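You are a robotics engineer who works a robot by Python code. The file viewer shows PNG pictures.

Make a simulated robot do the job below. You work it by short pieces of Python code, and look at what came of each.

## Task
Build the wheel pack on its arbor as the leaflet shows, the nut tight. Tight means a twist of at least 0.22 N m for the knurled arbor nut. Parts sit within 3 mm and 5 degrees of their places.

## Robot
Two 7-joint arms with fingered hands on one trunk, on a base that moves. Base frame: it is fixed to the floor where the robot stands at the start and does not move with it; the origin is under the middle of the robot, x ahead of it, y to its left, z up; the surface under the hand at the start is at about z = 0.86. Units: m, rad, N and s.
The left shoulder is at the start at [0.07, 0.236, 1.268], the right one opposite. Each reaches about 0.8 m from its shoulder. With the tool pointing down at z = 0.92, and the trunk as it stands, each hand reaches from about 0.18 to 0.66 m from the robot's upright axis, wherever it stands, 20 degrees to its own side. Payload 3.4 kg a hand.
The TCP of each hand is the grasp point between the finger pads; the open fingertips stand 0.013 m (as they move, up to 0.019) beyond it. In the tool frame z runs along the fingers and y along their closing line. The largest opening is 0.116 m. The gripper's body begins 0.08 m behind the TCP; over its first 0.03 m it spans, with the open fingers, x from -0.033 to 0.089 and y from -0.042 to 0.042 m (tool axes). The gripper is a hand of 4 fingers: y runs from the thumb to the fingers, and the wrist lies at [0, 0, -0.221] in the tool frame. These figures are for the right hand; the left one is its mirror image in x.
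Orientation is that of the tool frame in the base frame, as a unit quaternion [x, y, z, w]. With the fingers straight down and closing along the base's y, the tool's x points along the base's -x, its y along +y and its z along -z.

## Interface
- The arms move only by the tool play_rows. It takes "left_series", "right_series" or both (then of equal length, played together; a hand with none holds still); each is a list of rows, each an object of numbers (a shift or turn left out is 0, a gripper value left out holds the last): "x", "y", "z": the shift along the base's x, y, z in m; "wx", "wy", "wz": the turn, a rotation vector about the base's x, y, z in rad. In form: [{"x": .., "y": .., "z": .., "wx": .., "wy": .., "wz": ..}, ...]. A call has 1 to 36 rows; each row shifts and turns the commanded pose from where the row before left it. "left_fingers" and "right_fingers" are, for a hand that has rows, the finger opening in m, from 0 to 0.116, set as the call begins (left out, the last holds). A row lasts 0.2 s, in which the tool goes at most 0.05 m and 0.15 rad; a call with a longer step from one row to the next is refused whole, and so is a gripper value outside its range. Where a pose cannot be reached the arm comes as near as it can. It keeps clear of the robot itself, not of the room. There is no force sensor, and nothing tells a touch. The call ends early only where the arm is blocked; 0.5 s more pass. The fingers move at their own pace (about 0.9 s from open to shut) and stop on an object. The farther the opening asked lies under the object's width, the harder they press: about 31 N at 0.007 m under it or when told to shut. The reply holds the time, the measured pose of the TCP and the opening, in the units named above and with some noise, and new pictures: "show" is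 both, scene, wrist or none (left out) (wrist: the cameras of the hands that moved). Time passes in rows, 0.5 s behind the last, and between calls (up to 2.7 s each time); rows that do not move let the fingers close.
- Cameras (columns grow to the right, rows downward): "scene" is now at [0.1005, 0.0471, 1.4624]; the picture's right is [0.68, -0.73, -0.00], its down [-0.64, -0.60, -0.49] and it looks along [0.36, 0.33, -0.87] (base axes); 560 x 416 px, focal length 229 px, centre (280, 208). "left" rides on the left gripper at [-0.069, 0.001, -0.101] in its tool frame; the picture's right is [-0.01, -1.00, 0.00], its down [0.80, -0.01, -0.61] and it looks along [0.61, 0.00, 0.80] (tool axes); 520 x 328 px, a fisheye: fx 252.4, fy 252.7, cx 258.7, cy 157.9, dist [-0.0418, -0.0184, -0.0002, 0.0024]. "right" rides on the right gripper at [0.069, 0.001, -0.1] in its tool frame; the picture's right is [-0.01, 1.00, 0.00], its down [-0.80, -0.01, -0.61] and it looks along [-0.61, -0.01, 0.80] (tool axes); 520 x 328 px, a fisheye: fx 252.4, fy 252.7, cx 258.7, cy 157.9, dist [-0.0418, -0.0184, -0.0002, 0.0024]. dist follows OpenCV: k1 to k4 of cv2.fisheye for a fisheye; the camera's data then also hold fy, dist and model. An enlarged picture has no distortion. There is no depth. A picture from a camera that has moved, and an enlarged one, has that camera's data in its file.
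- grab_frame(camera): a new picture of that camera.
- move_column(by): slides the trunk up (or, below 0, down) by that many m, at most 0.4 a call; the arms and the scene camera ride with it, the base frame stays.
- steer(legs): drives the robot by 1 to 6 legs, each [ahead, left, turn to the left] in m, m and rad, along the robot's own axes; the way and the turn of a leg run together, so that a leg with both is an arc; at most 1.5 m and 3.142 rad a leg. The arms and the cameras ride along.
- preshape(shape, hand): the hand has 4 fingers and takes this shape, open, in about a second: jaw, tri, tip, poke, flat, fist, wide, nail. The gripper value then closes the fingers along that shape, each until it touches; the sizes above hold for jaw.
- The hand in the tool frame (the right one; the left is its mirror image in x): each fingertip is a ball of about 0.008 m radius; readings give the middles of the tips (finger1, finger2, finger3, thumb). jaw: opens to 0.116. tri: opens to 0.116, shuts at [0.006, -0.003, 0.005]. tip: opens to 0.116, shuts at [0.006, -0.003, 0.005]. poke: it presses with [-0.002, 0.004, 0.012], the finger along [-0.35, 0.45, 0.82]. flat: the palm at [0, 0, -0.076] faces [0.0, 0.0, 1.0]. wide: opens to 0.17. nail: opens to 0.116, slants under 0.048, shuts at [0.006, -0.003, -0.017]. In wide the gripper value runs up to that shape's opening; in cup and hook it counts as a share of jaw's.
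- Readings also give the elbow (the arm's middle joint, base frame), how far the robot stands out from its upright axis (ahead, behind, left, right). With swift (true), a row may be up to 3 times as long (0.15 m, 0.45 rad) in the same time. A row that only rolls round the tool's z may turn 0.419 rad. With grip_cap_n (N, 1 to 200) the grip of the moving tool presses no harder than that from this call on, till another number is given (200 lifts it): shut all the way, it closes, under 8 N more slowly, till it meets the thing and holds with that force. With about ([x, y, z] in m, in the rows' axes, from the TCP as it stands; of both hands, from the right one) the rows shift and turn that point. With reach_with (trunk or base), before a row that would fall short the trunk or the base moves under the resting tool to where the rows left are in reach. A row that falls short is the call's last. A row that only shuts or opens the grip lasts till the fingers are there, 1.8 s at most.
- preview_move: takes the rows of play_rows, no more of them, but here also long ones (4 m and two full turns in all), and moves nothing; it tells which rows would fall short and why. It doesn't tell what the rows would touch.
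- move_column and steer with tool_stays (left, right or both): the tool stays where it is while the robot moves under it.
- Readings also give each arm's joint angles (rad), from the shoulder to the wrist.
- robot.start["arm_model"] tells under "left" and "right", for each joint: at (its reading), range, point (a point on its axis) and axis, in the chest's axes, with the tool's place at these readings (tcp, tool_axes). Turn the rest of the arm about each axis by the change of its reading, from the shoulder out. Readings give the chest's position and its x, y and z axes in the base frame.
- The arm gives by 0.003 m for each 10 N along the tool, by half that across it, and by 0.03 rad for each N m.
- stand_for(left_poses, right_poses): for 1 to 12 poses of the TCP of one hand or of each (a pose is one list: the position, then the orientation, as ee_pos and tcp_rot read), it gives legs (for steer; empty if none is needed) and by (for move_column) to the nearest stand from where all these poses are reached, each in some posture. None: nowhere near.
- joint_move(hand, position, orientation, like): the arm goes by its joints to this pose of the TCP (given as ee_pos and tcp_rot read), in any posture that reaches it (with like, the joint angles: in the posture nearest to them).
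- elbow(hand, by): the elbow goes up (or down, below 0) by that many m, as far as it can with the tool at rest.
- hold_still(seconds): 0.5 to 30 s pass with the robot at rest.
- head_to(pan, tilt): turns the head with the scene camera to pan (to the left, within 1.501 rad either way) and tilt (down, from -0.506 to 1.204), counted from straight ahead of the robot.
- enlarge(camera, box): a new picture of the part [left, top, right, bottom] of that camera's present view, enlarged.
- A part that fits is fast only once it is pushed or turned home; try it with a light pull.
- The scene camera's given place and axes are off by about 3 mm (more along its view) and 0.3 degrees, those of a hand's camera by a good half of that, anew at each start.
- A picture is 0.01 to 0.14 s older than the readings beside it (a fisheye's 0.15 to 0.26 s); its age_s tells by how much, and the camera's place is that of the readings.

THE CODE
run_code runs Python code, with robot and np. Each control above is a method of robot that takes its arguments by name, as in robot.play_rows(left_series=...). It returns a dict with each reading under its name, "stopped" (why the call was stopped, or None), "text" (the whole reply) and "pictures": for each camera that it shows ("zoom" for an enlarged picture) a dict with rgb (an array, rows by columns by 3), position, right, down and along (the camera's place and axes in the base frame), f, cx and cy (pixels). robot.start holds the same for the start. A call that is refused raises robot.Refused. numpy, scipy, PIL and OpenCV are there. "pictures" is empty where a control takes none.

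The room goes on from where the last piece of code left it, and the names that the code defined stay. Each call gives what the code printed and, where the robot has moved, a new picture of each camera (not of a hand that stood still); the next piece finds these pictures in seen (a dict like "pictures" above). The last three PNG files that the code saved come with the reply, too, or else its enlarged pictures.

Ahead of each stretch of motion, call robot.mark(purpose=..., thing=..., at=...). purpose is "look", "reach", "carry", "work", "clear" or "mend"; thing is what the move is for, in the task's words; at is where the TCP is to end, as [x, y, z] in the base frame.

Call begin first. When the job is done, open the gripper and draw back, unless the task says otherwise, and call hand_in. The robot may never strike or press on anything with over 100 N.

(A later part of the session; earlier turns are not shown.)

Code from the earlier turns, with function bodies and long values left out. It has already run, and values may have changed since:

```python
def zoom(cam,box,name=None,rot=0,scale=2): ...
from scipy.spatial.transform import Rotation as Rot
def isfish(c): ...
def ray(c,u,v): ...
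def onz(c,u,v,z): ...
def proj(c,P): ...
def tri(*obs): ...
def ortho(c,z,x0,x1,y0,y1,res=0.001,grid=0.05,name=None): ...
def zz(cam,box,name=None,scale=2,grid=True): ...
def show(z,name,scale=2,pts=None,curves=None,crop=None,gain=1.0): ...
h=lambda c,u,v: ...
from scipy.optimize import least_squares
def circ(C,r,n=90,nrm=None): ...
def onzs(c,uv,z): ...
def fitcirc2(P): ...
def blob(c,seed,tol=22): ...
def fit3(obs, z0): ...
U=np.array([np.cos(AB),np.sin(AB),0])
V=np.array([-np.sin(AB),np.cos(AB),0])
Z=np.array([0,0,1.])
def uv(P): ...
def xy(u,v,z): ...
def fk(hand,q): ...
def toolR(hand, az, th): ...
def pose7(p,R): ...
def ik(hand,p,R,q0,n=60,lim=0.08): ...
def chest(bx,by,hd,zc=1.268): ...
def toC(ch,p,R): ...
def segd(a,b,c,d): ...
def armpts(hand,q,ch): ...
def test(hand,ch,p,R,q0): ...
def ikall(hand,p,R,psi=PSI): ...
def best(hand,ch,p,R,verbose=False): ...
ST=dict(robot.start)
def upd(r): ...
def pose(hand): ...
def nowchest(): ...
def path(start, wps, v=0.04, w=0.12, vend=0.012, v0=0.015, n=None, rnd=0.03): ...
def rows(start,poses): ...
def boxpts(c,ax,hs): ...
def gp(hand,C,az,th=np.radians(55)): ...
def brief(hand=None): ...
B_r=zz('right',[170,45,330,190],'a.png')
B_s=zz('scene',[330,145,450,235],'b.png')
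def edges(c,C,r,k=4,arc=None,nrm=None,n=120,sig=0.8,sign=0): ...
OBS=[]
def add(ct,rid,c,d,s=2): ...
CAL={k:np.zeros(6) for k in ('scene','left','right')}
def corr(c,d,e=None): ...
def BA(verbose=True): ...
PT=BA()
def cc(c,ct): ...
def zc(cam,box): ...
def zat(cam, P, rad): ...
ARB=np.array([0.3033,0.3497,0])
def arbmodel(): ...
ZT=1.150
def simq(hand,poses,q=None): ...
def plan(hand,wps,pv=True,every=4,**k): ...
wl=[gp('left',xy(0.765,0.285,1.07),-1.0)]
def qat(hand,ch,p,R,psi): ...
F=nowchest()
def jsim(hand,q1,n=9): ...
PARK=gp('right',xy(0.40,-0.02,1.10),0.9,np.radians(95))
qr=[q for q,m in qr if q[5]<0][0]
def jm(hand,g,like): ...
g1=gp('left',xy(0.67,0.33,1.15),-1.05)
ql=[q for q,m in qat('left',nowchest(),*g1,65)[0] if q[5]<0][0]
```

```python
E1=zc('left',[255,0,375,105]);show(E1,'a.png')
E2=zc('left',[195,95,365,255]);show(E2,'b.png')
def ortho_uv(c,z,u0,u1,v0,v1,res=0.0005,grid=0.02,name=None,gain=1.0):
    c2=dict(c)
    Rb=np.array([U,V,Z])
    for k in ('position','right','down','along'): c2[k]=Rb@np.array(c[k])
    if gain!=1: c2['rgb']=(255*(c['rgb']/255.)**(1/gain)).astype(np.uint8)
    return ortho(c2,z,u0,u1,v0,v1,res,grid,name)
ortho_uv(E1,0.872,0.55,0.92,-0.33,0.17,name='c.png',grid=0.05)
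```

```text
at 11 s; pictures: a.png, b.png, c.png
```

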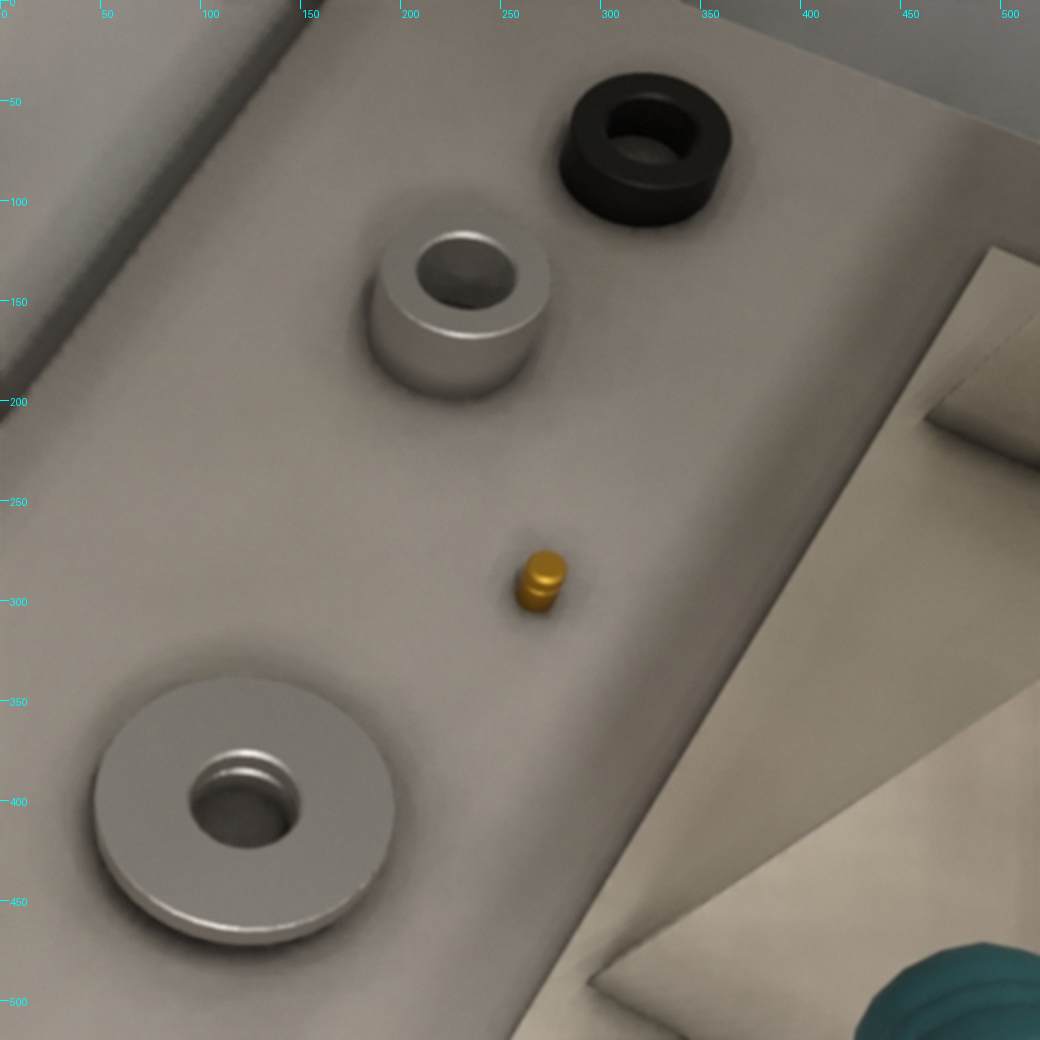

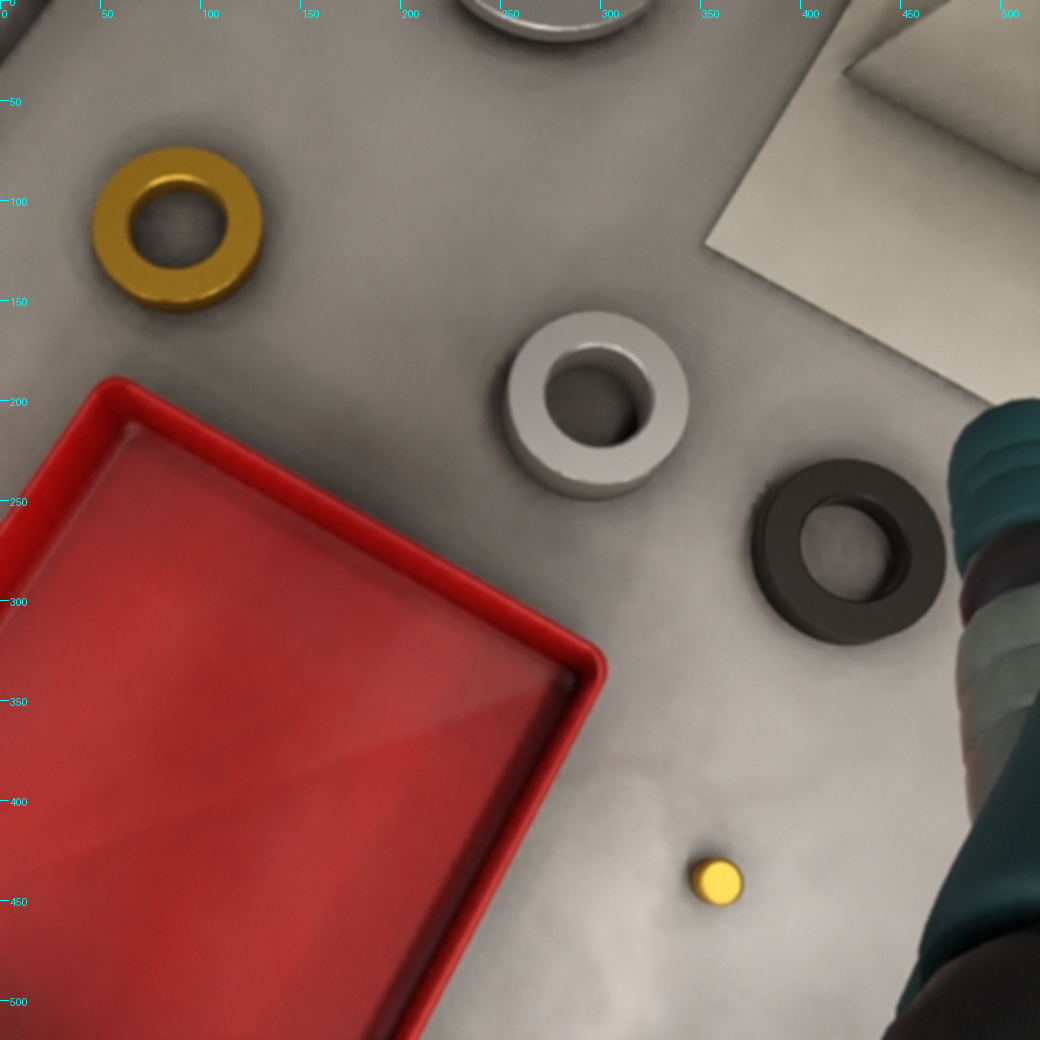

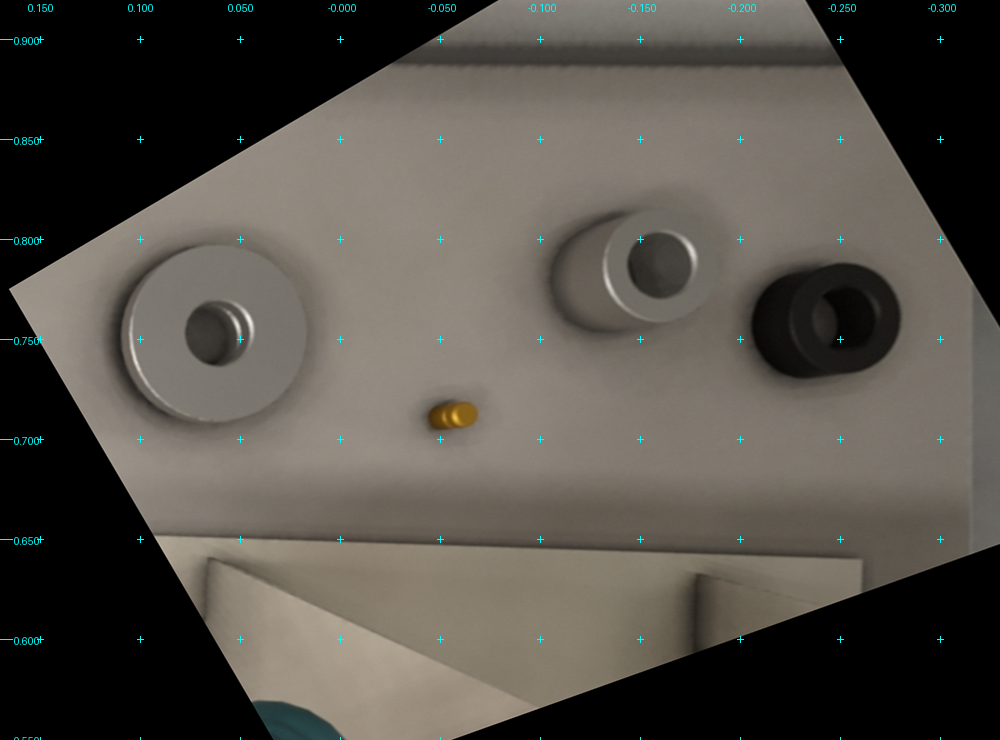

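```python
def raw(c,ct):
    # undo the calibration of a picture
    d=CAL[ct];A2=np.c_[c['right'],c['down'],c['along']];A=A2@Rot.from_rotvec(d[:3]).as_matrix().T;o=dict(c);o['right'],o['down'],o['along']=A.T;o['position']=np.array(c['position'])-A@d[3:];return o
E1r,E2r=raw(E1,'left'),raw(E2,'left')
def fitc(c,C,r,k=4,it=3,**kw):
    C=np.array(C,float)
    for i in range(it):
        e=edges(c,C,r,k=k if i==0 else max(2,k/2),**kw);x,m=fitcirc2(onzs(c,e,C[2]));C[:2]=x[:2];r=x[2]
    return C,r,m,len(e)
def away(c,C):
    d=(np.array(C)-c['position'])[:2];d/=np.linalg.norm(d);return lambda p:p[:2]@d>-0.3*np.linalg.norm(p[:2])
def near(c,C):
    d=(np.array(C)-c['position'])[:2];d/=np.linalg.norm(d);return lambda p:p[:2]@d<0.3*np.linalg.norm(p[:2])
for n,z in (('ring',0.871),('silver',0.882),('black1',0.873)):
    for c,ct in ((E2r,'left'),(B_r,'right'),(B_s,'scene')):
        c=cc(c,ct);C=np.r_[PT[n][:2],z]
        o=fitc(c,C,0.027,k=5,arc=away(c,C));i=fitc(c,o[0],0.016,k=3,arc=near(c,C))
        print(n,ct,uv(o[0]),round(o[1],4),round(o[2],5),'| in',uv(i[0]),round(i[1],4),round(i[2],5))
add('left',2,E2r,{'ring':(177,223),'silver':(599,396),'black1':(855,549),'cap1':(720,883),'foot':(705,243),'trayNR':(601,664),'trayFR':(113,384)})
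add('left',2,E1r,{'flange':(245,799)})
E3r=zz('left',[395,170,520,300],'a.png')
```

```text
ring left [0.8061 0.2269 0.871 ] 0.0276 0.0 | in [0.806  0.2268 0.871 ] 0.0163 2e-05
ring right [0.8065 0.2251 0.871 ] 0.0277 1e-05 | in [0.8067 0.2248 0.871 ] 0.0168 0.00021
ring scene [0.805  0.2255 0.871 ] 0.0277 0.0 | in [0.8058 0.2252 0.871 ] 0.0169 3e-05
silver left [0.6596 0.2139 0.882 ] 0.0276 0.0 | in [0.6597 0.2137 0.882 ] 0.0166 0.00015
silver right [0.6597 0.2122 0.882 ] 0.0277 2e-05 | in [0.6598 0.2125 0.882 ] 0.0165 2e-05
silver scene [0.6592 0.2124 0.882 ] 0.0277 0.00019 | in [0.6592 0.2124 0.882 ] 0.0164 0.00013
black1 left [0.5708 0.2146 0.873 ] 0.0279 5e-05 | in [0.57   0.2141 0.873 ] 0.0167 0.00017
black1 right [0.5706 0.2125 0.873 ] 0.0281 1e-05 | in [0.5715 0.2128 0.873 ] 0.0169 0.00014
black1 scene [0.5698 0.2126 0.873 ] 0.0279 1e-05 | in [0.5704 0.2129 0.873 ] 0.0167 0.00012
at 11 s; pictures: a.png
```

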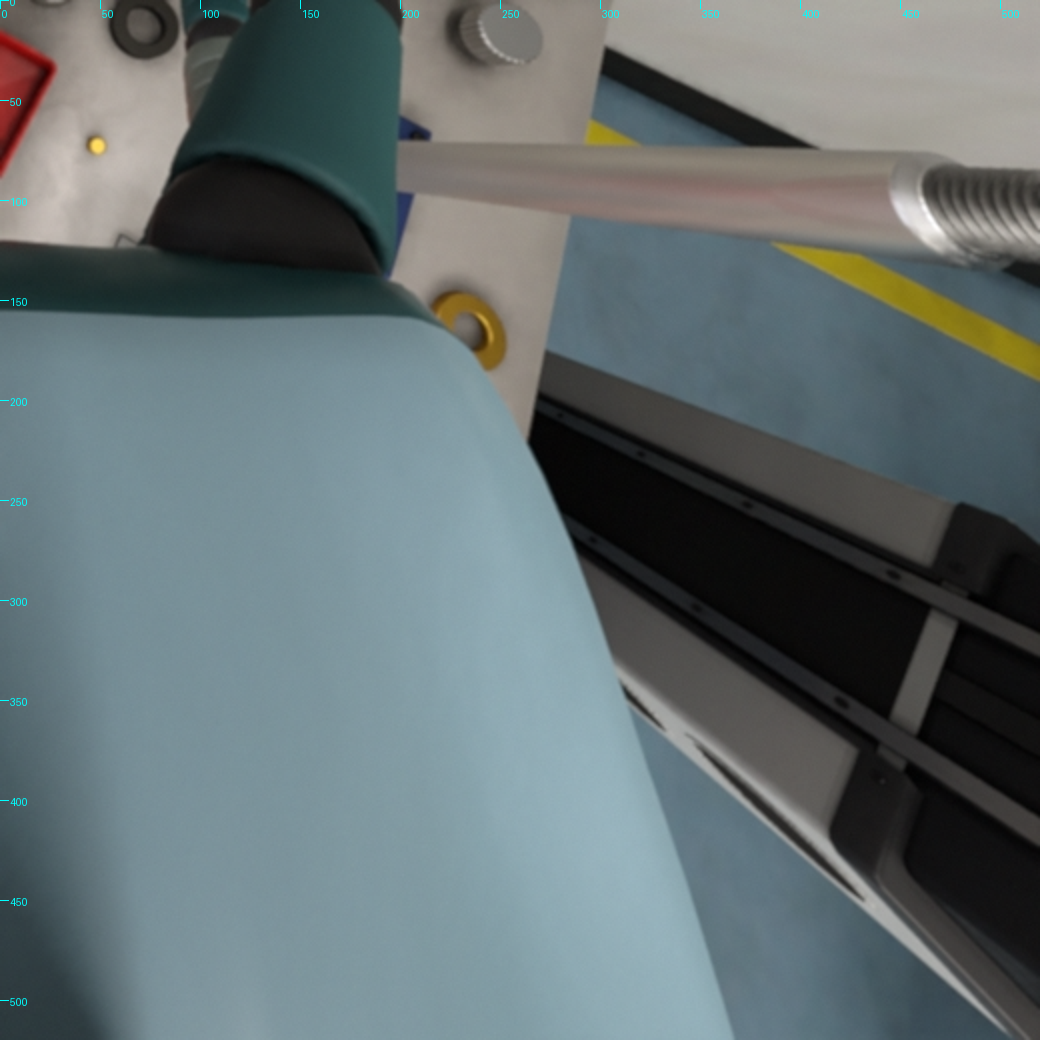

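```python
PT=BA(False);print({k:v.round(4) for k,v in CAL.items()});print({k:uv(PT[k]) for k in ('ring','silver','black1','flange','cap1','trayFR','bNL','foot0')})
def go(hand,wps,fing=None,cap=None,hold=0,pre=0,check=True,**k):
    st=pose(hand);rw=[{}]*0+[dict(x=0.)]*pre+rows(st,path(st,wps,**k))+[dict(x=0.)]*hold
    if check:
        t=robot.preview_move(**{hand+'_series':rw[:36]})['text'].split('\n')[0]
        if 'every row is in reach' not in t: print('NOT MOVED:',t);return None
    kw={}
    if fing is not None: kw[hand+'_fingers']=float(fing)
    if cap is not None: kw['grip_cap_n']=cap
    while rw:
        r=upd(robot.play_rows(**{hand+'_series':rw[:36]},**kw));rw=rw[36:];kw={}
        if r['stopped']: print('STOPPED',r['stopped'],r['text']);break
    return r
def grip(hand,w,cap=None,n=1):
    kw={hand+'_fingers':float(w)}
    if cap is not None: kw['grip_cap_n']=cap
    return upd(robot.play_rows(**{hand+'_series':[dict(x=0.)]*n},**kw))
def tips(hand):
    p,R=pose(hand);return np.array(ST[hand+'_fingertips'])@R.T+p
RING=xy(0.806,0.226,0.871)
r=go('left',[gp('left',xy(0.79,0.24,1.0),-1.0),gp('left',RING+0.045*Z,-1.0,np.radians(54))],fing=0.072)
brief('left');print(ST['left_fingertips']);print([uv(t) for t in tips('left')])
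```

```text
{'scene': array([-0.0052, -0.0006,  0.0017, -0.003 ,  0.0007,  0.0007]), 'left': array([-0.0001, -0.0005, -0.0017, -0.0014, -0.0008,  0.001 ]), 'right': array([-0.0021, -0.0006,  0.003 , -0.0013,  0.0002, -0.0006])}
{'ring': array([0.8061, 0.2264, 0.8697]), 'silver': array([0.6597, 0.2133, 0.8801]), 'black1': array([0.5705, 0.2137, 0.871 ]), 'flange': array([0.7535, 0.0627, 0.8748]), 'cap1': array([0.5633, 0.3206, 0.8687]), 'trayFR': array([0.7858, 0.288 , 0.8972]), 'bNL': array([0.3501, 0.2851, 0.8738]), 'foot0': array([0.4622, 0.1455, 0.8641])}
left tcp [0.7002 0.4623 0.9349] pinch uv [0.8064 0.2241 0.9166] tilt 53.7 w 0.0721 q [0.85, 0.398, -0.848, 0.979, 1.279, -0.618, 0.998] elb [0.47 0.54 1.11]
t 13.2 base [-0.0077, 0.3374, 0.01] chest [-0.0046, 0.3349, 1.2679] stopped None
[[-0.0195, 0.0416, 0.0048], [0.0193, 0.0442, 0.005], [0.0189, -0.0442, 0.0049], [-0.0194, -0.0438, 0.0045]]
[array([0.8535, 0.2276, 0.9479]), array([0.8434, 0.2482, 0.9165]), array([0.7692, 0.2002, 0.9167]), array([0.7816, 0.1816, 0.9478])]
at 13 s; pictures: scene, left
```

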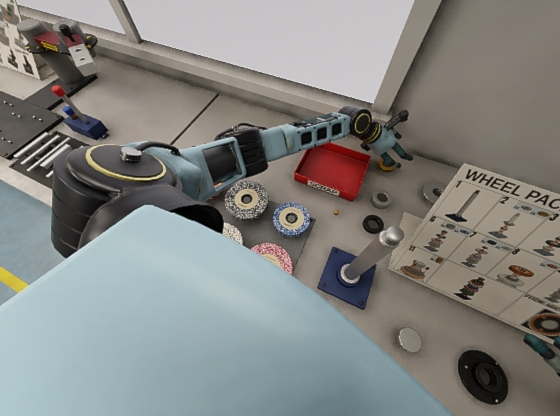

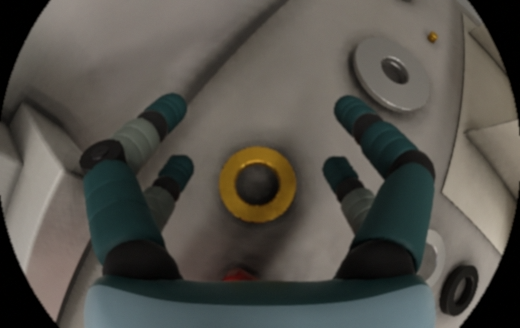

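```python
Gr=zz('left',[150,80,370,250]);G=cc(Gr,'left')
o=fitc(G,RING,0.028,k=8,arc=away(G,RING));print(uv(o[0]),o[1:]);i=fitc(G,o[0],0.0165,k=4,arc=near(G,RING));print(uv(i[0]),i[1:])
def ball(c,P,r=0.008): return circ(P,r,40,nrm=P-c['position']+1e-6)
show(G,'a.png',curves=[circ(o[0],0.028),circ(o[0]-0.01*Z,0.028),circ(o[0]-0.01*Z,0.016)]+[ball(G,t) for t in tips('left')],gain=1.4)
u_,v_=proj(G,o[0]);OBS.append(('left',3,Gr,'ring',u_,v_))
G2r=zz('left',[345,20,450,120]);G2=cc(G2r,'left');C=np.r_[PT['flange'][:2],0.875]
o2=fitc(G2,C,0.043,k=8,arc=away(G2,C));print('flange',uv(o2[0]),o2[1:]);show(G2,'b.png',curves=[circ(o2[0],o2[1]),circ(o2[0]-0.006*Z,o2[1]),circ(o2[0]-0.015*Z,0.016)],gain=1.4)
u_,v_=proj(G2,o2[0]);OBS.append(('left',3,G2r,'flange',u_,v_))
PT=BA(False);print({k:v.round(4) for k,v in CAL.items()});print({k:uv(PT[k]) for k in ('ring','silver','black1','flange','cap1','trayFR','bNL','foot0')})
s=zat('scene',RING+0.03*Z,0.12);show(s,'c.png',gain=1.3)
```

```text
[0.8091 0.2246 0.871 ] (np.float64(0.027430283466500654), np.float64(8.282891079975513e-06), 72)
[0.8092 0.2248 0.871 ] (np.float64(0.01552330276581142), np.float64(8.617456069933381e-06), 72)
flange [0.7556 0.0615 0.875 ] (np.float64(0.04320091605326925), np.float64(0.00019540679932367883), 72)
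{'scene': array([-0.005 ,  0.0001,  0.0025, -0.0027,  0.0005,  0.0001]), 'left': array([ 0.0013, -0.0013, -0.0014, -0.0013, -0.0005,  0.0005]), 'right': array([-0.0032, -0.0012,  0.0035, -0.0016,  0.0004, -0.0008])}
{'ring': array([0.8084, 0.2252, 0.8685]), 'silver': array([0.6606, 0.2124, 0.88  ]), 'black1': array([0.5713, 0.2129, 0.8708]), 'flange': array([0.7547, 0.0612, 0.8745]), 'cap1': array([0.5641, 0.32  , 0.8686]), 'trayFR': array([0.7872, 0.2872, 0.8969]), 'bNL': array([0.3506, 0.2847, 0.8735]), 'foot0': array([0.4628, 0.1448, 0.864 ])}
at 13 s; pictures: a.png, b.png, c.png
```

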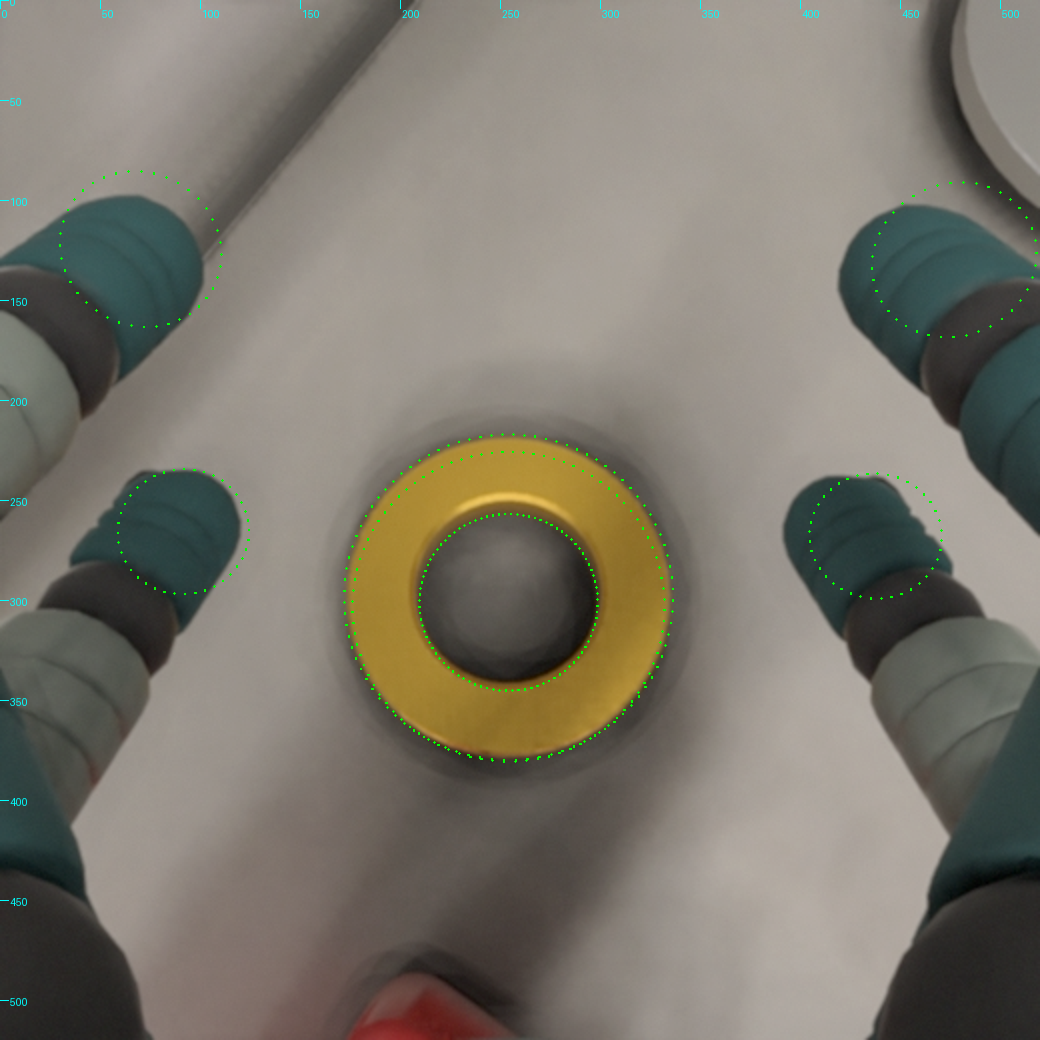

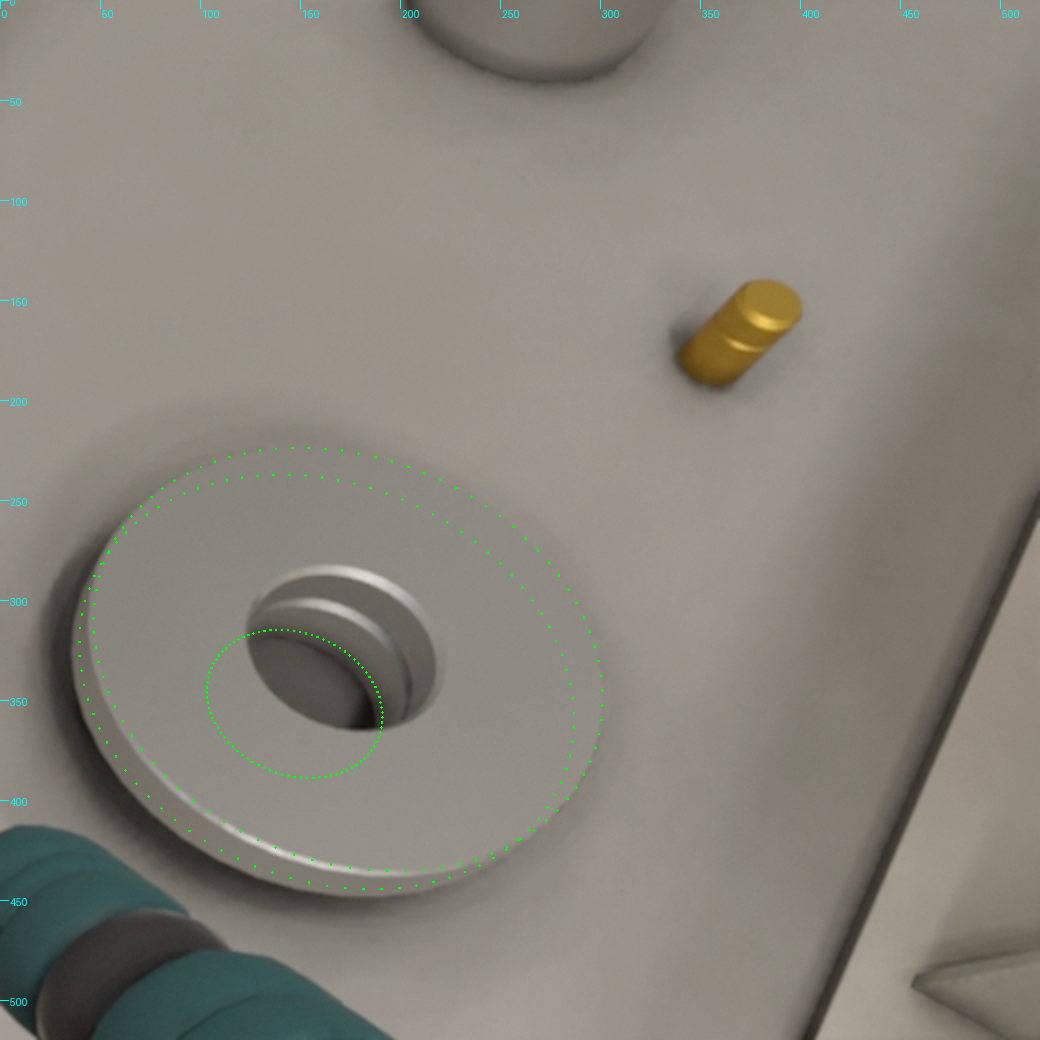

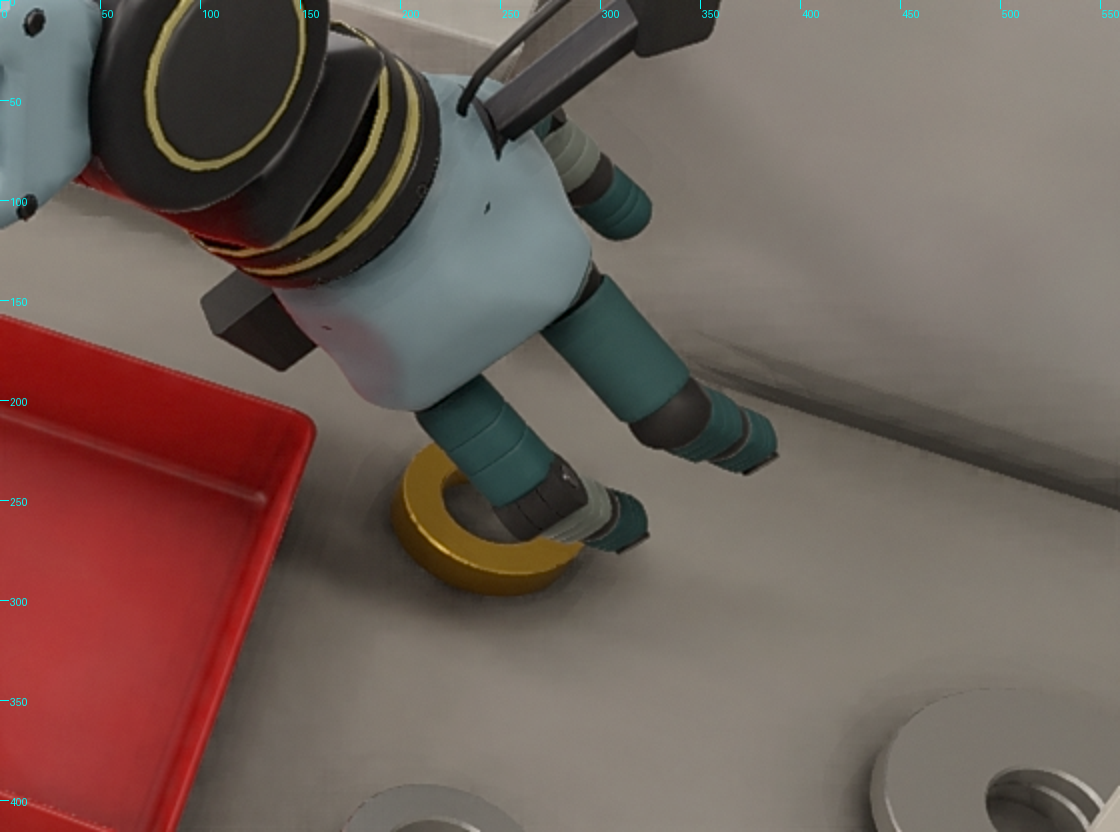

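```python
p,R=pose('left')
def ontool(c,u,v,y,p,R):
    o=R.T@(c['position']-p);d=R.T@ray(c,u,v);return o+d*(y-o[1])/d[1]
for y in (-0.012,0,0.012):
    print(y,[ontool(s,a/2,b/2,y,p,R).round(3) for a,b in ((201,300),(207,323),(283,371),(240,271),(316,347))])
print('cam housing',[ontool(s,a/2,b/2,-0.009,p,R).round(3) for a,b in ((640,55),(712,38))])
print('knuckle',ontool(s,540/2,500/2,-0.062,p,R).round(3))
s2=zat('scene',p-0.1*R[:,2],0.09);show(s2,'a.png',gain=1.5)
```

```text
-0.012 [array([ 0.042, -0.012, -0.145]), array([ 0.047, -0.012, -0.136]), array([ 0.048, -0.012, -0.1  ]), array([ 0.03 , -0.012, -0.144]), array([ 0.037, -0.012, -0.1  ])]
0 [array([ 0.048,  0.   , -0.13 ]), array([ 0.053, -0.   , -0.121]), array([ 0.054,  0.   , -0.085]), array([ 0.036, -0.   , -0.13 ]), array([ 0.043,  0.   , -0.084])]
0.012 [array([ 0.054,  0.012, -0.116]), array([ 0.059,  0.012, -0.107]), array([ 0.06 ,  0.012, -0.069]), array([ 0.042,  0.012, -0.116]), array([ 0.049,  0.012, -0.069])]
cam housing [array([-0.063, -0.009, -0.112]), array([-0.075, -0.009, -0.101])]
knuckle [ 0.018 -0.062 -0.055]
at 13 s; pictures: a.png
```

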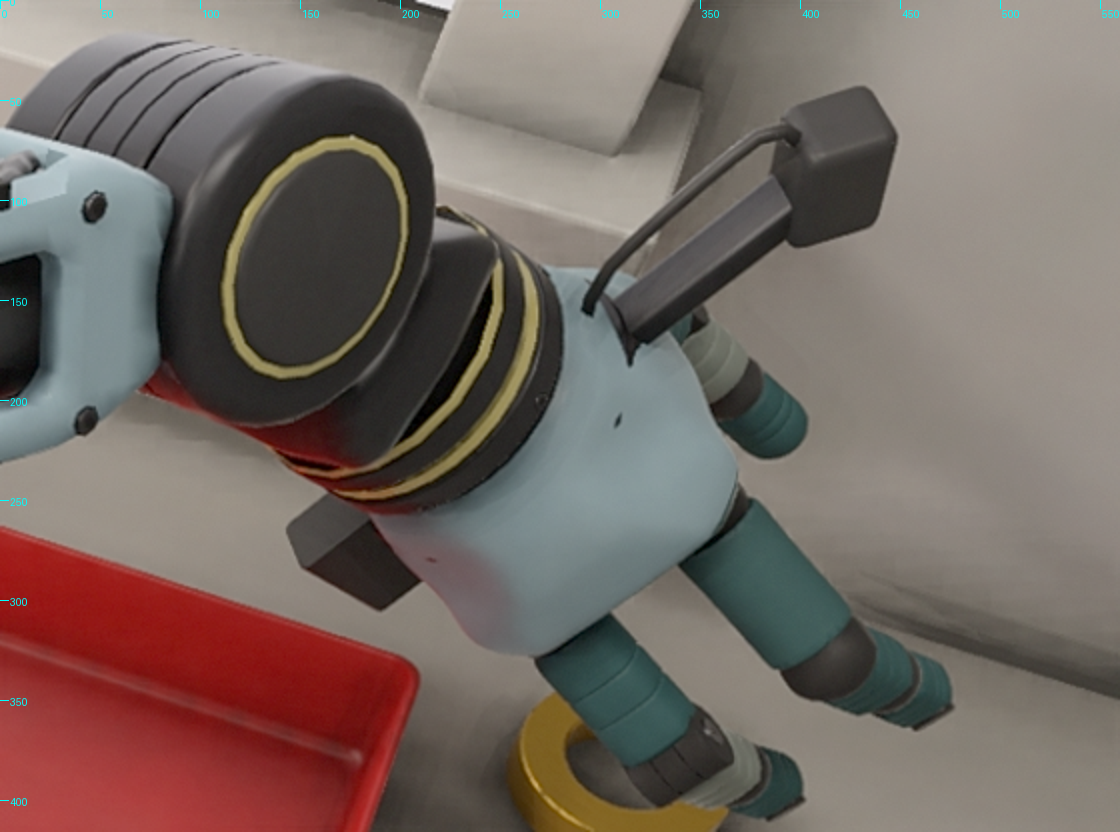

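```python
FIX=[]  # (camtype, cam, world point, u, v)
T=tips('left');FIX+=[('left',Gr,(T[1]+T[2])/2,(182+841)/4,(528+534)/4),('left',Gr,(T[0]+T[3])/2,(131+912)/4,(267+277)/4)]
def BA(verbose=True):
    names=sorted({o[3] for o in OBS});names=[n for n in names if len({(o[0],o[1]) for o in OBS if o[3]==n})>1]
    ob=[o for o in OBS if o[3] in names];rd=sorted({(o[0],o[1]) for o in ob});cams=['scene','left','right']
    P0=np.array([tri(*[(o[2],o[4],o[5]) for o in ob if o[3]==n])[0] for n in names])
    pri={'scene':np.r_[[0.004]*3,0.002,0.002,0.004],'left':np.r_[[0.0025]*3,0.0012,0.0012,0.002],'right':np.r_[[0.0025]*3,0.0012,0.0012,0.002]}
    pe=np.r_[[0.0015]*3,[0.0006]*3]
    def dd(c,u,v):
        c=corr(c,np.zeros(6));A=np.c_[c['right'],c['down'],c['along']];return A,A.T@ray(c,u,v),np.array(c['position'])
    dirs=[dd(o[2],o[4],o[5]) for o in ob];fx=[(cams.index(o[0]),*dd(o[1],o[3],o[4]),o[2]) for o in FIX]
    As=np.array([d[0] for d in dirs]);Ds=np.array([d[1] for d in dirs]);Ps=np.array([d[2] for d in dirs])
    ic=np.array([cams.index(o[0]) for o in ob]);ir=np.array([rd.index((o[0],o[1])) for o in ob]);ip=np.array([names.index(o[3]) for o in ob])
    sg=np.array([0.0015 if o[3].startswith(('tray','foot')) else 0.0005 for o in ob])[:,None]
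    def f(x):
        M=x[:18].reshape(3,6);Er=x[18:18+6*len(rd)].reshape(-1,6);P=x[18+6*len(rd):].reshape(-1,3)
        d=M[ic]+Er[ir];D=np.einsum('nij,nj->ni',As,Rot.from_rotvec(d[:,:3]).apply(Ds));O=Ps+np.einsum('nij,nj->ni',As,d[:,3:])
        fr=[(A.T@np.cross(Pw-p0-A@M[i,3:],A@Rot.from_rotvec(M[i,:3]).apply(d0)))/[0.001,0.0004,0.001] for i,A,d0,p0,Pw in fx]
        return np.r_[(np.cross(P[ip]-O,D)/sg).ravel(),np.concatenate([M[i]/pri[c] for i,c in enumerate(cams)]),(Er/pe).ravel(),np.ravel(fr)]
    r=least_squares(f,np.r_[np.zeros(18+6*len(rd)),P0.ravel()],x_scale=0.001,loss='soft_l1',f_scale=2.0)
    for i,c in enumerate(cams): CAL[c]=r.x[6*i:6*i+6]
    P=r.x[18+6*len(rd):].reshape(-1,3);e=np.linalg.norm(r.fun[:3*len(ob)].reshape(-1,3)*sg,axis=1)*1e3
    for c in cams: print(c,CAL[c].round(4))
    if verbose:
        for i,n in enumerate(names): print(n,P[i].round(4),uv(P[i]),'res',e[ip==i].round(1))
    return dict(zip(names,P))
PT=BA()
G=cc(Gr,'left');RING=fitc(G,np.r_[RING[:2],0.869],0.028,k=10,arc=away(G,RING));print(uv(RING[0]),RING[1:]);RING=RING[0]
```

```text
scene [-0.0048 -0.0007  0.003  -0.0009  0.0013 -0.0004]
left [ 0.0012 -0.0013 -0.0017  0.001  -0.0007  0.0004]
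right [-0.0029 -0.0018  0.0021 -0.0021  0.0002 -0.0005]
bFL [0.3344 0.4092 0.8743] [0.4464 0.2829 0.8743] res [0.3 0.2 0.3 0.2 0.1]
bFR [0.3645 0.3176 0.875 ] [0.446  0.1865 0.875 ] res [0.2 0.3 0.3 0.4 0.2]
bNL [0.2431 0.3789 0.8743] [0.3502 0.2829 0.8743] res [0.2 0.2 0.2 0.3 0.6]
bNR [0.2732 0.2876 0.8748] [0.3499 0.1868 0.8748] res [0.2 0.2 0.6 0.2 0.3]
black1 [0.4746 0.3805 0.8716] [0.5703 0.2115 0.8716] res [0.4 0.5 0.2 0.3]
blue [0.3154 0.5529 0.9001] [0.4736 0.4253 0.9001] res [0.2 0.4 0.  0.1]
cap1 [0.434  0.4796 0.8695] [0.5631 0.3183 0.8695] res [1.  0.5 0.9 0.3 0.2 0.2]
flange [0.6957 0.295  0.8756] [0.7532 0.0606 0.8756] res [0.1 0.1 0.1]
foot [0.578  0.336  0.8593] [0.6544 0.1367 0.8593] res [0.4 0.2 0.6 0.4]
foot0 [0.3933 0.2818 0.8648] [0.4621 0.1434 0.8648] res [0.8 0.2 0.9 0.8 1. ]
green [0.0844 0.7727 0.9003] [0.3237 0.7067 0.9003] res [0. 0.]
grey [0.2712 0.6865 0.9026] [0.4738 0.5661 0.9026] res [0.2 0.3 0.1]
nut [0.2789 0.1711 0.8897] [0.3186 0.0744 0.8897] res [0.5 0.3 0.5]
orange [0.2272 0.8198 0.9032] [0.4741 0.7064 0.9032] res [0. 0.]
pink [0.1724 0.5058 0.9033] [0.323  0.4256 0.9033] res [0. 0.]
rb [0.3618 0.5174 0.8663] [0.5065 0.3769 0.8663] res [0.3 0.2 0.3 0.2]
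ring [0.695  0.4668 0.8694] [0.8067 0.2239 0.8694] res [0.3 0.2 1.2 0.4 0.4]
silver [0.5593 0.4082 0.8807] [0.6595 0.211  0.8807] res [0.1 0.2 0.2 0.1]
trayFR [0.6558 0.5187 0.8976] [0.7859 0.2855 0.8976] res [1.  0.4 3.  1.5]
trayNR [0.5016 0.467  0.8955] [0.6233 0.2851 0.8955] res [1.7 2.3 1.2 1.2 1.4 1.1]
washer [0.1682 0.3673 0.8656] [0.2754 0.2956 0.8656] res [0.5 0.8 1.7]
white [0.128  0.6392 0.9001] [0.323  0.5662 0.9001] res [0.2 0.2]
[0.8074 0.2229 0.869 ] (np.float64(0.02783220135502826), np.float64(2.974465786627356e-06), 72)
at 13 s; pictures: none, as the robot has not moved
```

```python
C=np.r_[RING[:2],0.8685]
r=go('left',[gp('left',C,-1.0,np.radians(54))],v=0.02,vend=0.004)
brief('left');print(ST['left_fingertips']);print([uv(t) for t in tips('left')])
G=zc('left',[150,80,370,250]);o=fitc(G,np.r_[RING[:2],0.8695],0.028,k=10,arc=away(G,RING));print(uv(o[0]),o[1:])
show(G,'a.png',curves=[circ(o[0],0.028)]+[ball(G,t) for t in tips('left')],gain=1.4)
s=zat('scene',RING+0.03*Z,0.09);show(s,'b.png',gain=1.3)
```

```text
left tcp [0.7    0.4619 0.8866] pinch uv [0.8061 0.2236 0.8683] tilt 54.3 w 0.0723 q [0.824, 0.286, -0.789, 0.759, 1.407, -0.553, 0.726] elb [0.46 0.51 1.1 ]
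t 14.9 base [-0.0076, 0.3375, 0.01] chest [-0.0038, 0.3359, 1.2686] stopped None
[[-0.0191, 0.0445, 0.0042], [0.0193, 0.0442, 0.005], [0.0189, -0.0442, 0.0049], [-0.0194, -0.0438, 0.0045]]
[array([0.8552, 0.2295, 0.8996]), array([0.8432, 0.2477, 0.868 ]), array([0.7689, 0.1997, 0.8684]), array([0.7812, 0.1814, 0.8997])]
[0.8083 0.2231 0.8695] (np.float64(0.027881466592480357), np.float64(6.320640601078023e-05), 71)
at 15 s; pictures: scene, left, a.png, b.png
```

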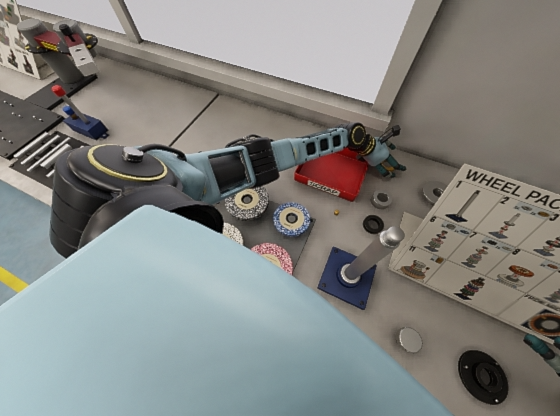

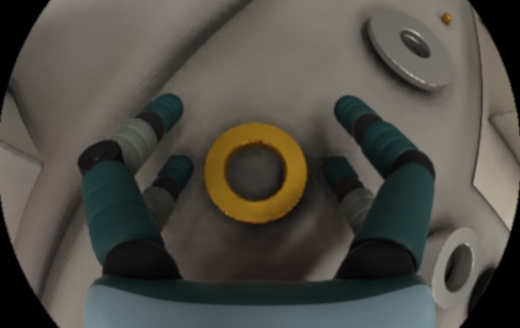

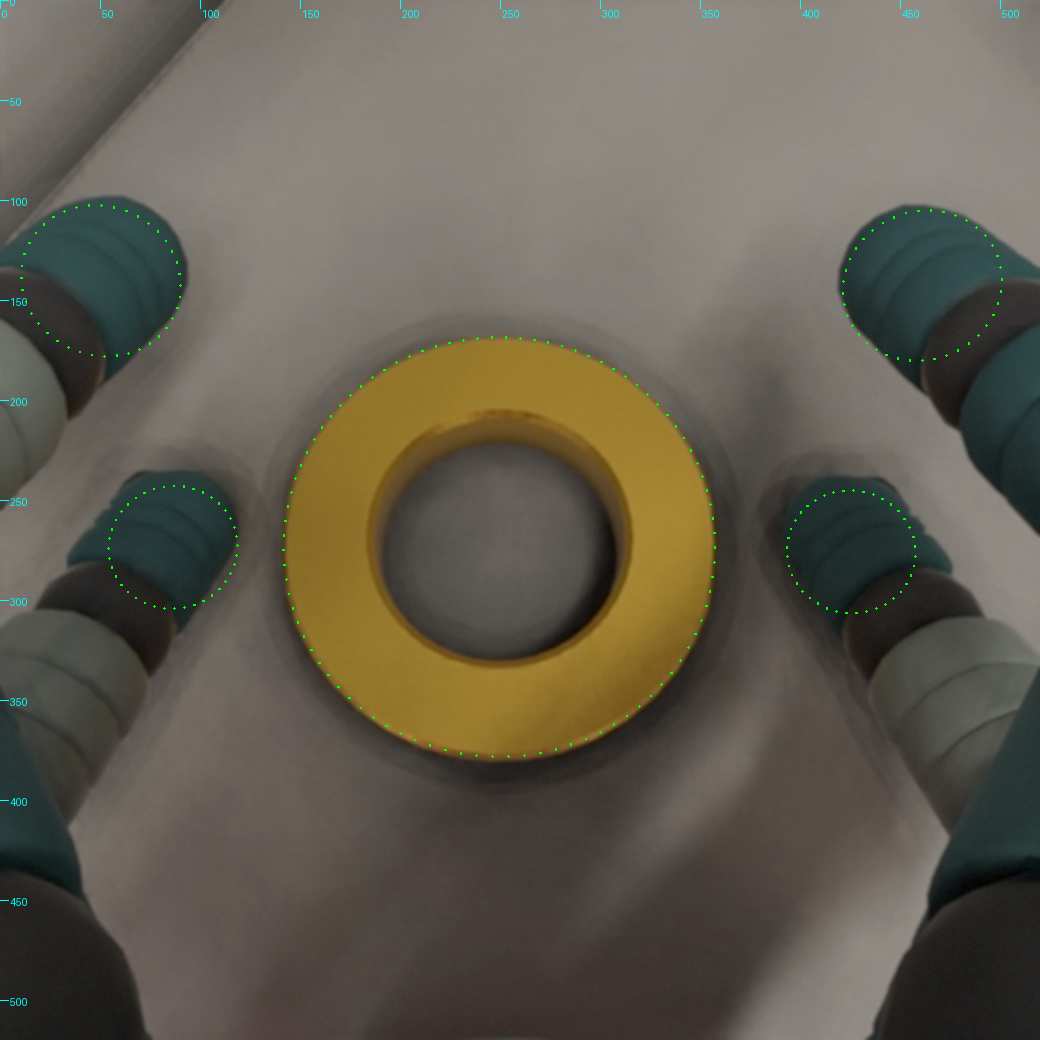

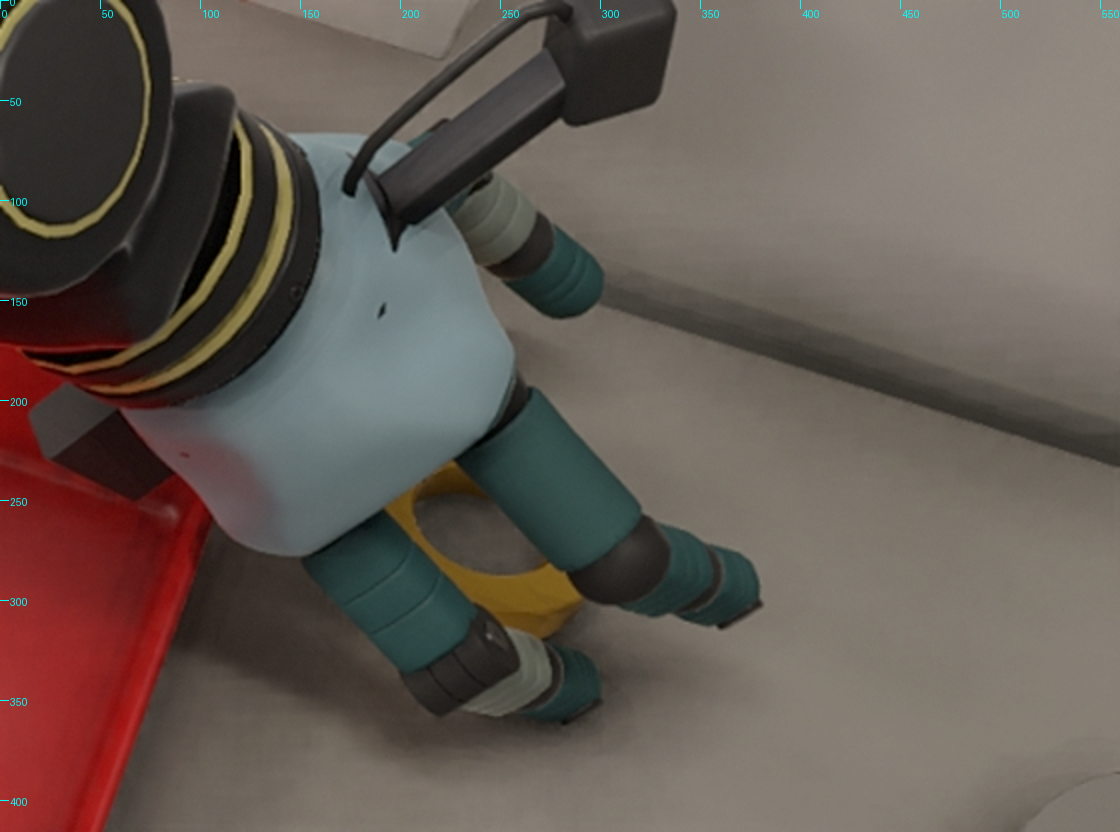

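```python
p,R=pose('left');d=R[:,1]*0.0014-0.0007*Z
r=upd(robot.play_rows(left_series=[dict(x=d[0],y=d[1],z=d[2]),dict(x=0.)],left_fingers=0.049))
brief('left');print(ST['left_fingertips'])
G=zc('left',[150,80,370,250]);show(G,'a.png',curves=[ball(G,t) for t in tips('left')],gain=1.4)
```

```text
left tcp [0.6989 0.4629 0.8871] pinch uv [0.8054 0.2249 0.8688] tilt 54.3 w 0.044 q [0.827, 0.283, -0.785, 0.747, 1.414, -0.557, 0.714] elb [0.46 0.51 1.1 ]
t 15.9 base [-0.0077, 0.3374, 0.01] chest [-0.0043, 0.336, 1.2686] stopped None
[[-0.019, 0.0245, 0.0048], [0.0186, 0.034, 0.0051], [0.0185, -0.0339, 0.005], [-0.0192, -0.0289, 0.0044]]
at 16 s; pictures: scene, left, a.png
```

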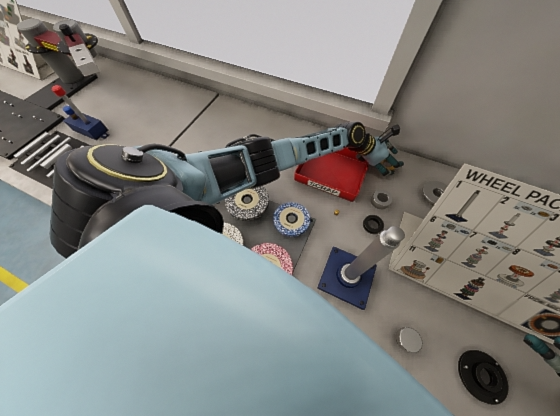

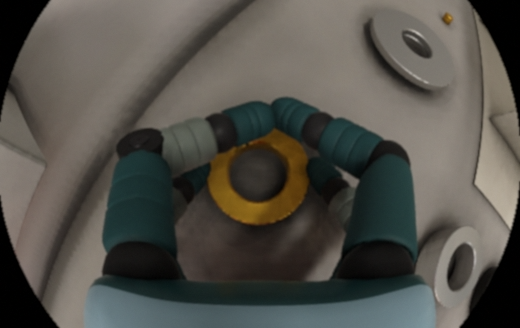

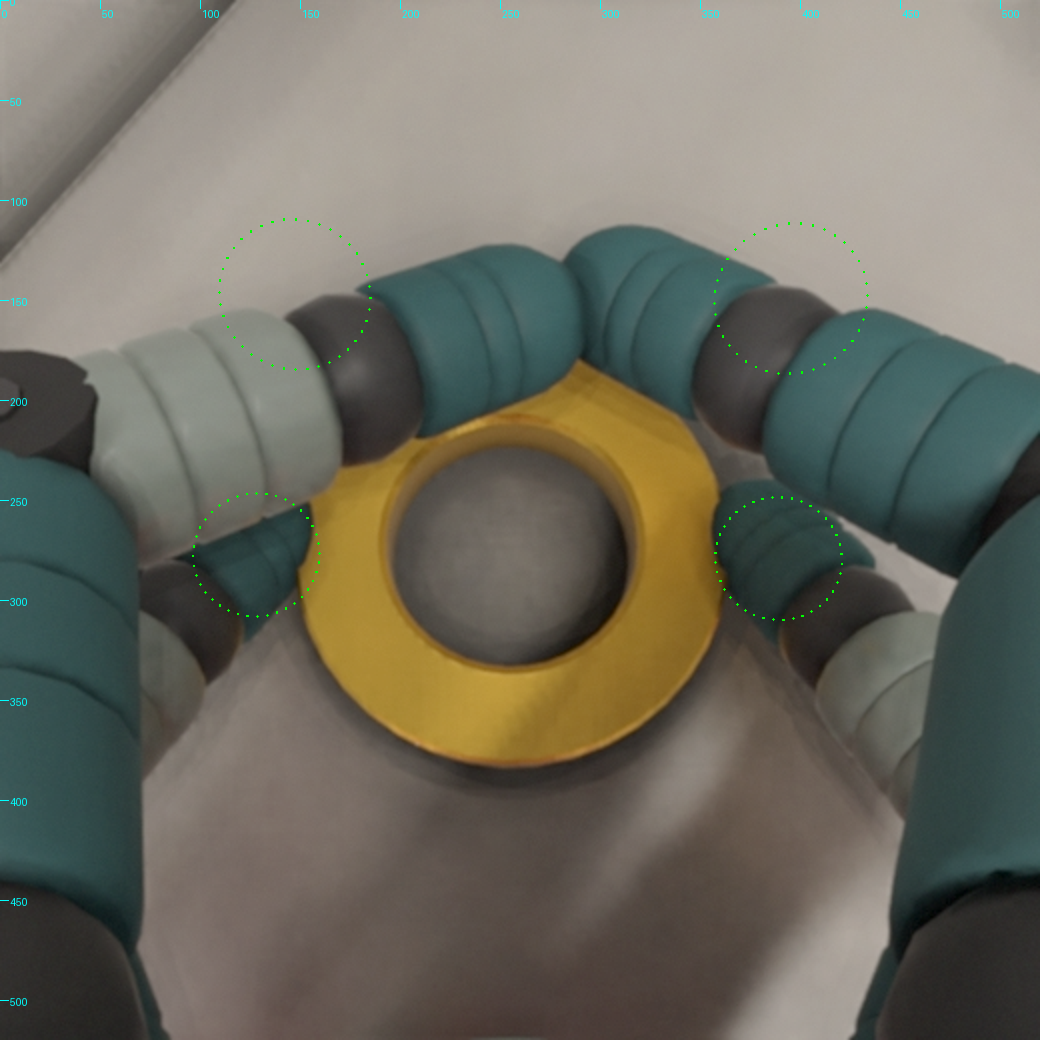

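```python
robot.mark(purpose='mend',thing='grip on the brass ring (free fingers close over the bore)',at=pose('right')[0].tolist())
r=upd(robot.preshape(shape='tip',hand='right'));print(r['text'])
```

```text
t: 16.8
left_ee_pos: [0.6988, 0.463, 0.8872]
left_tcp_rot: [0.296, 0.839, -0.152, 0.43]
left_grip_width: 0.0503
left_shape: jaw
left_fingertips: [[-0.0183, 0.0327, 0.0051], [0.0186, 0.034, 0.0051], [0.0185, -0.0339, 0.005], [-0.0187, -0.0329, 0.004]]
left_joint angles: [0.829, 0.283, -0.785, 0.747, 1.414, -0.559, 0.714]
left_elbow: [0.2678, 0.6301, 1.1027]
right_ee_pos: [0.384, 0.1003, 1.1182]
right_tcp_rot: [0.553, 0.388, 0.603, -0.424]
right_grip_width: 0.1158
right_shape: tip
right_fingertips: [[0.0194, 0.0656, 0.0054], [-0.0189, 0.0665, 0.0047], [-0.0189, -0.0661, 0.0054], [0.0189, -0.0666, 0.0048]]
right_joint angles: [0.059, 1.759, -0.763, 2.004, 0.49, 1.093, 2.236]
right_elbow: [0.0846, -0.1725, 1.3029]
trunk travel left (down, up): [-0.775, 0.165]
robot x, y, heading: [-0.0077, 0.3374, 0.01]
stands out: [0.753, 0.263, 0.364, 0.572]
chest position: [-0.0038, 0.3352, 1.269]
chest axes: [[1.0, 0.0092, -0.0013], [-0.0092, 1.0, 0.001], [0.0013, -0.001, 1.0]]
head pan, tilt: [0.754, 1.059]
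at 17 s; pictures: scene, left
```

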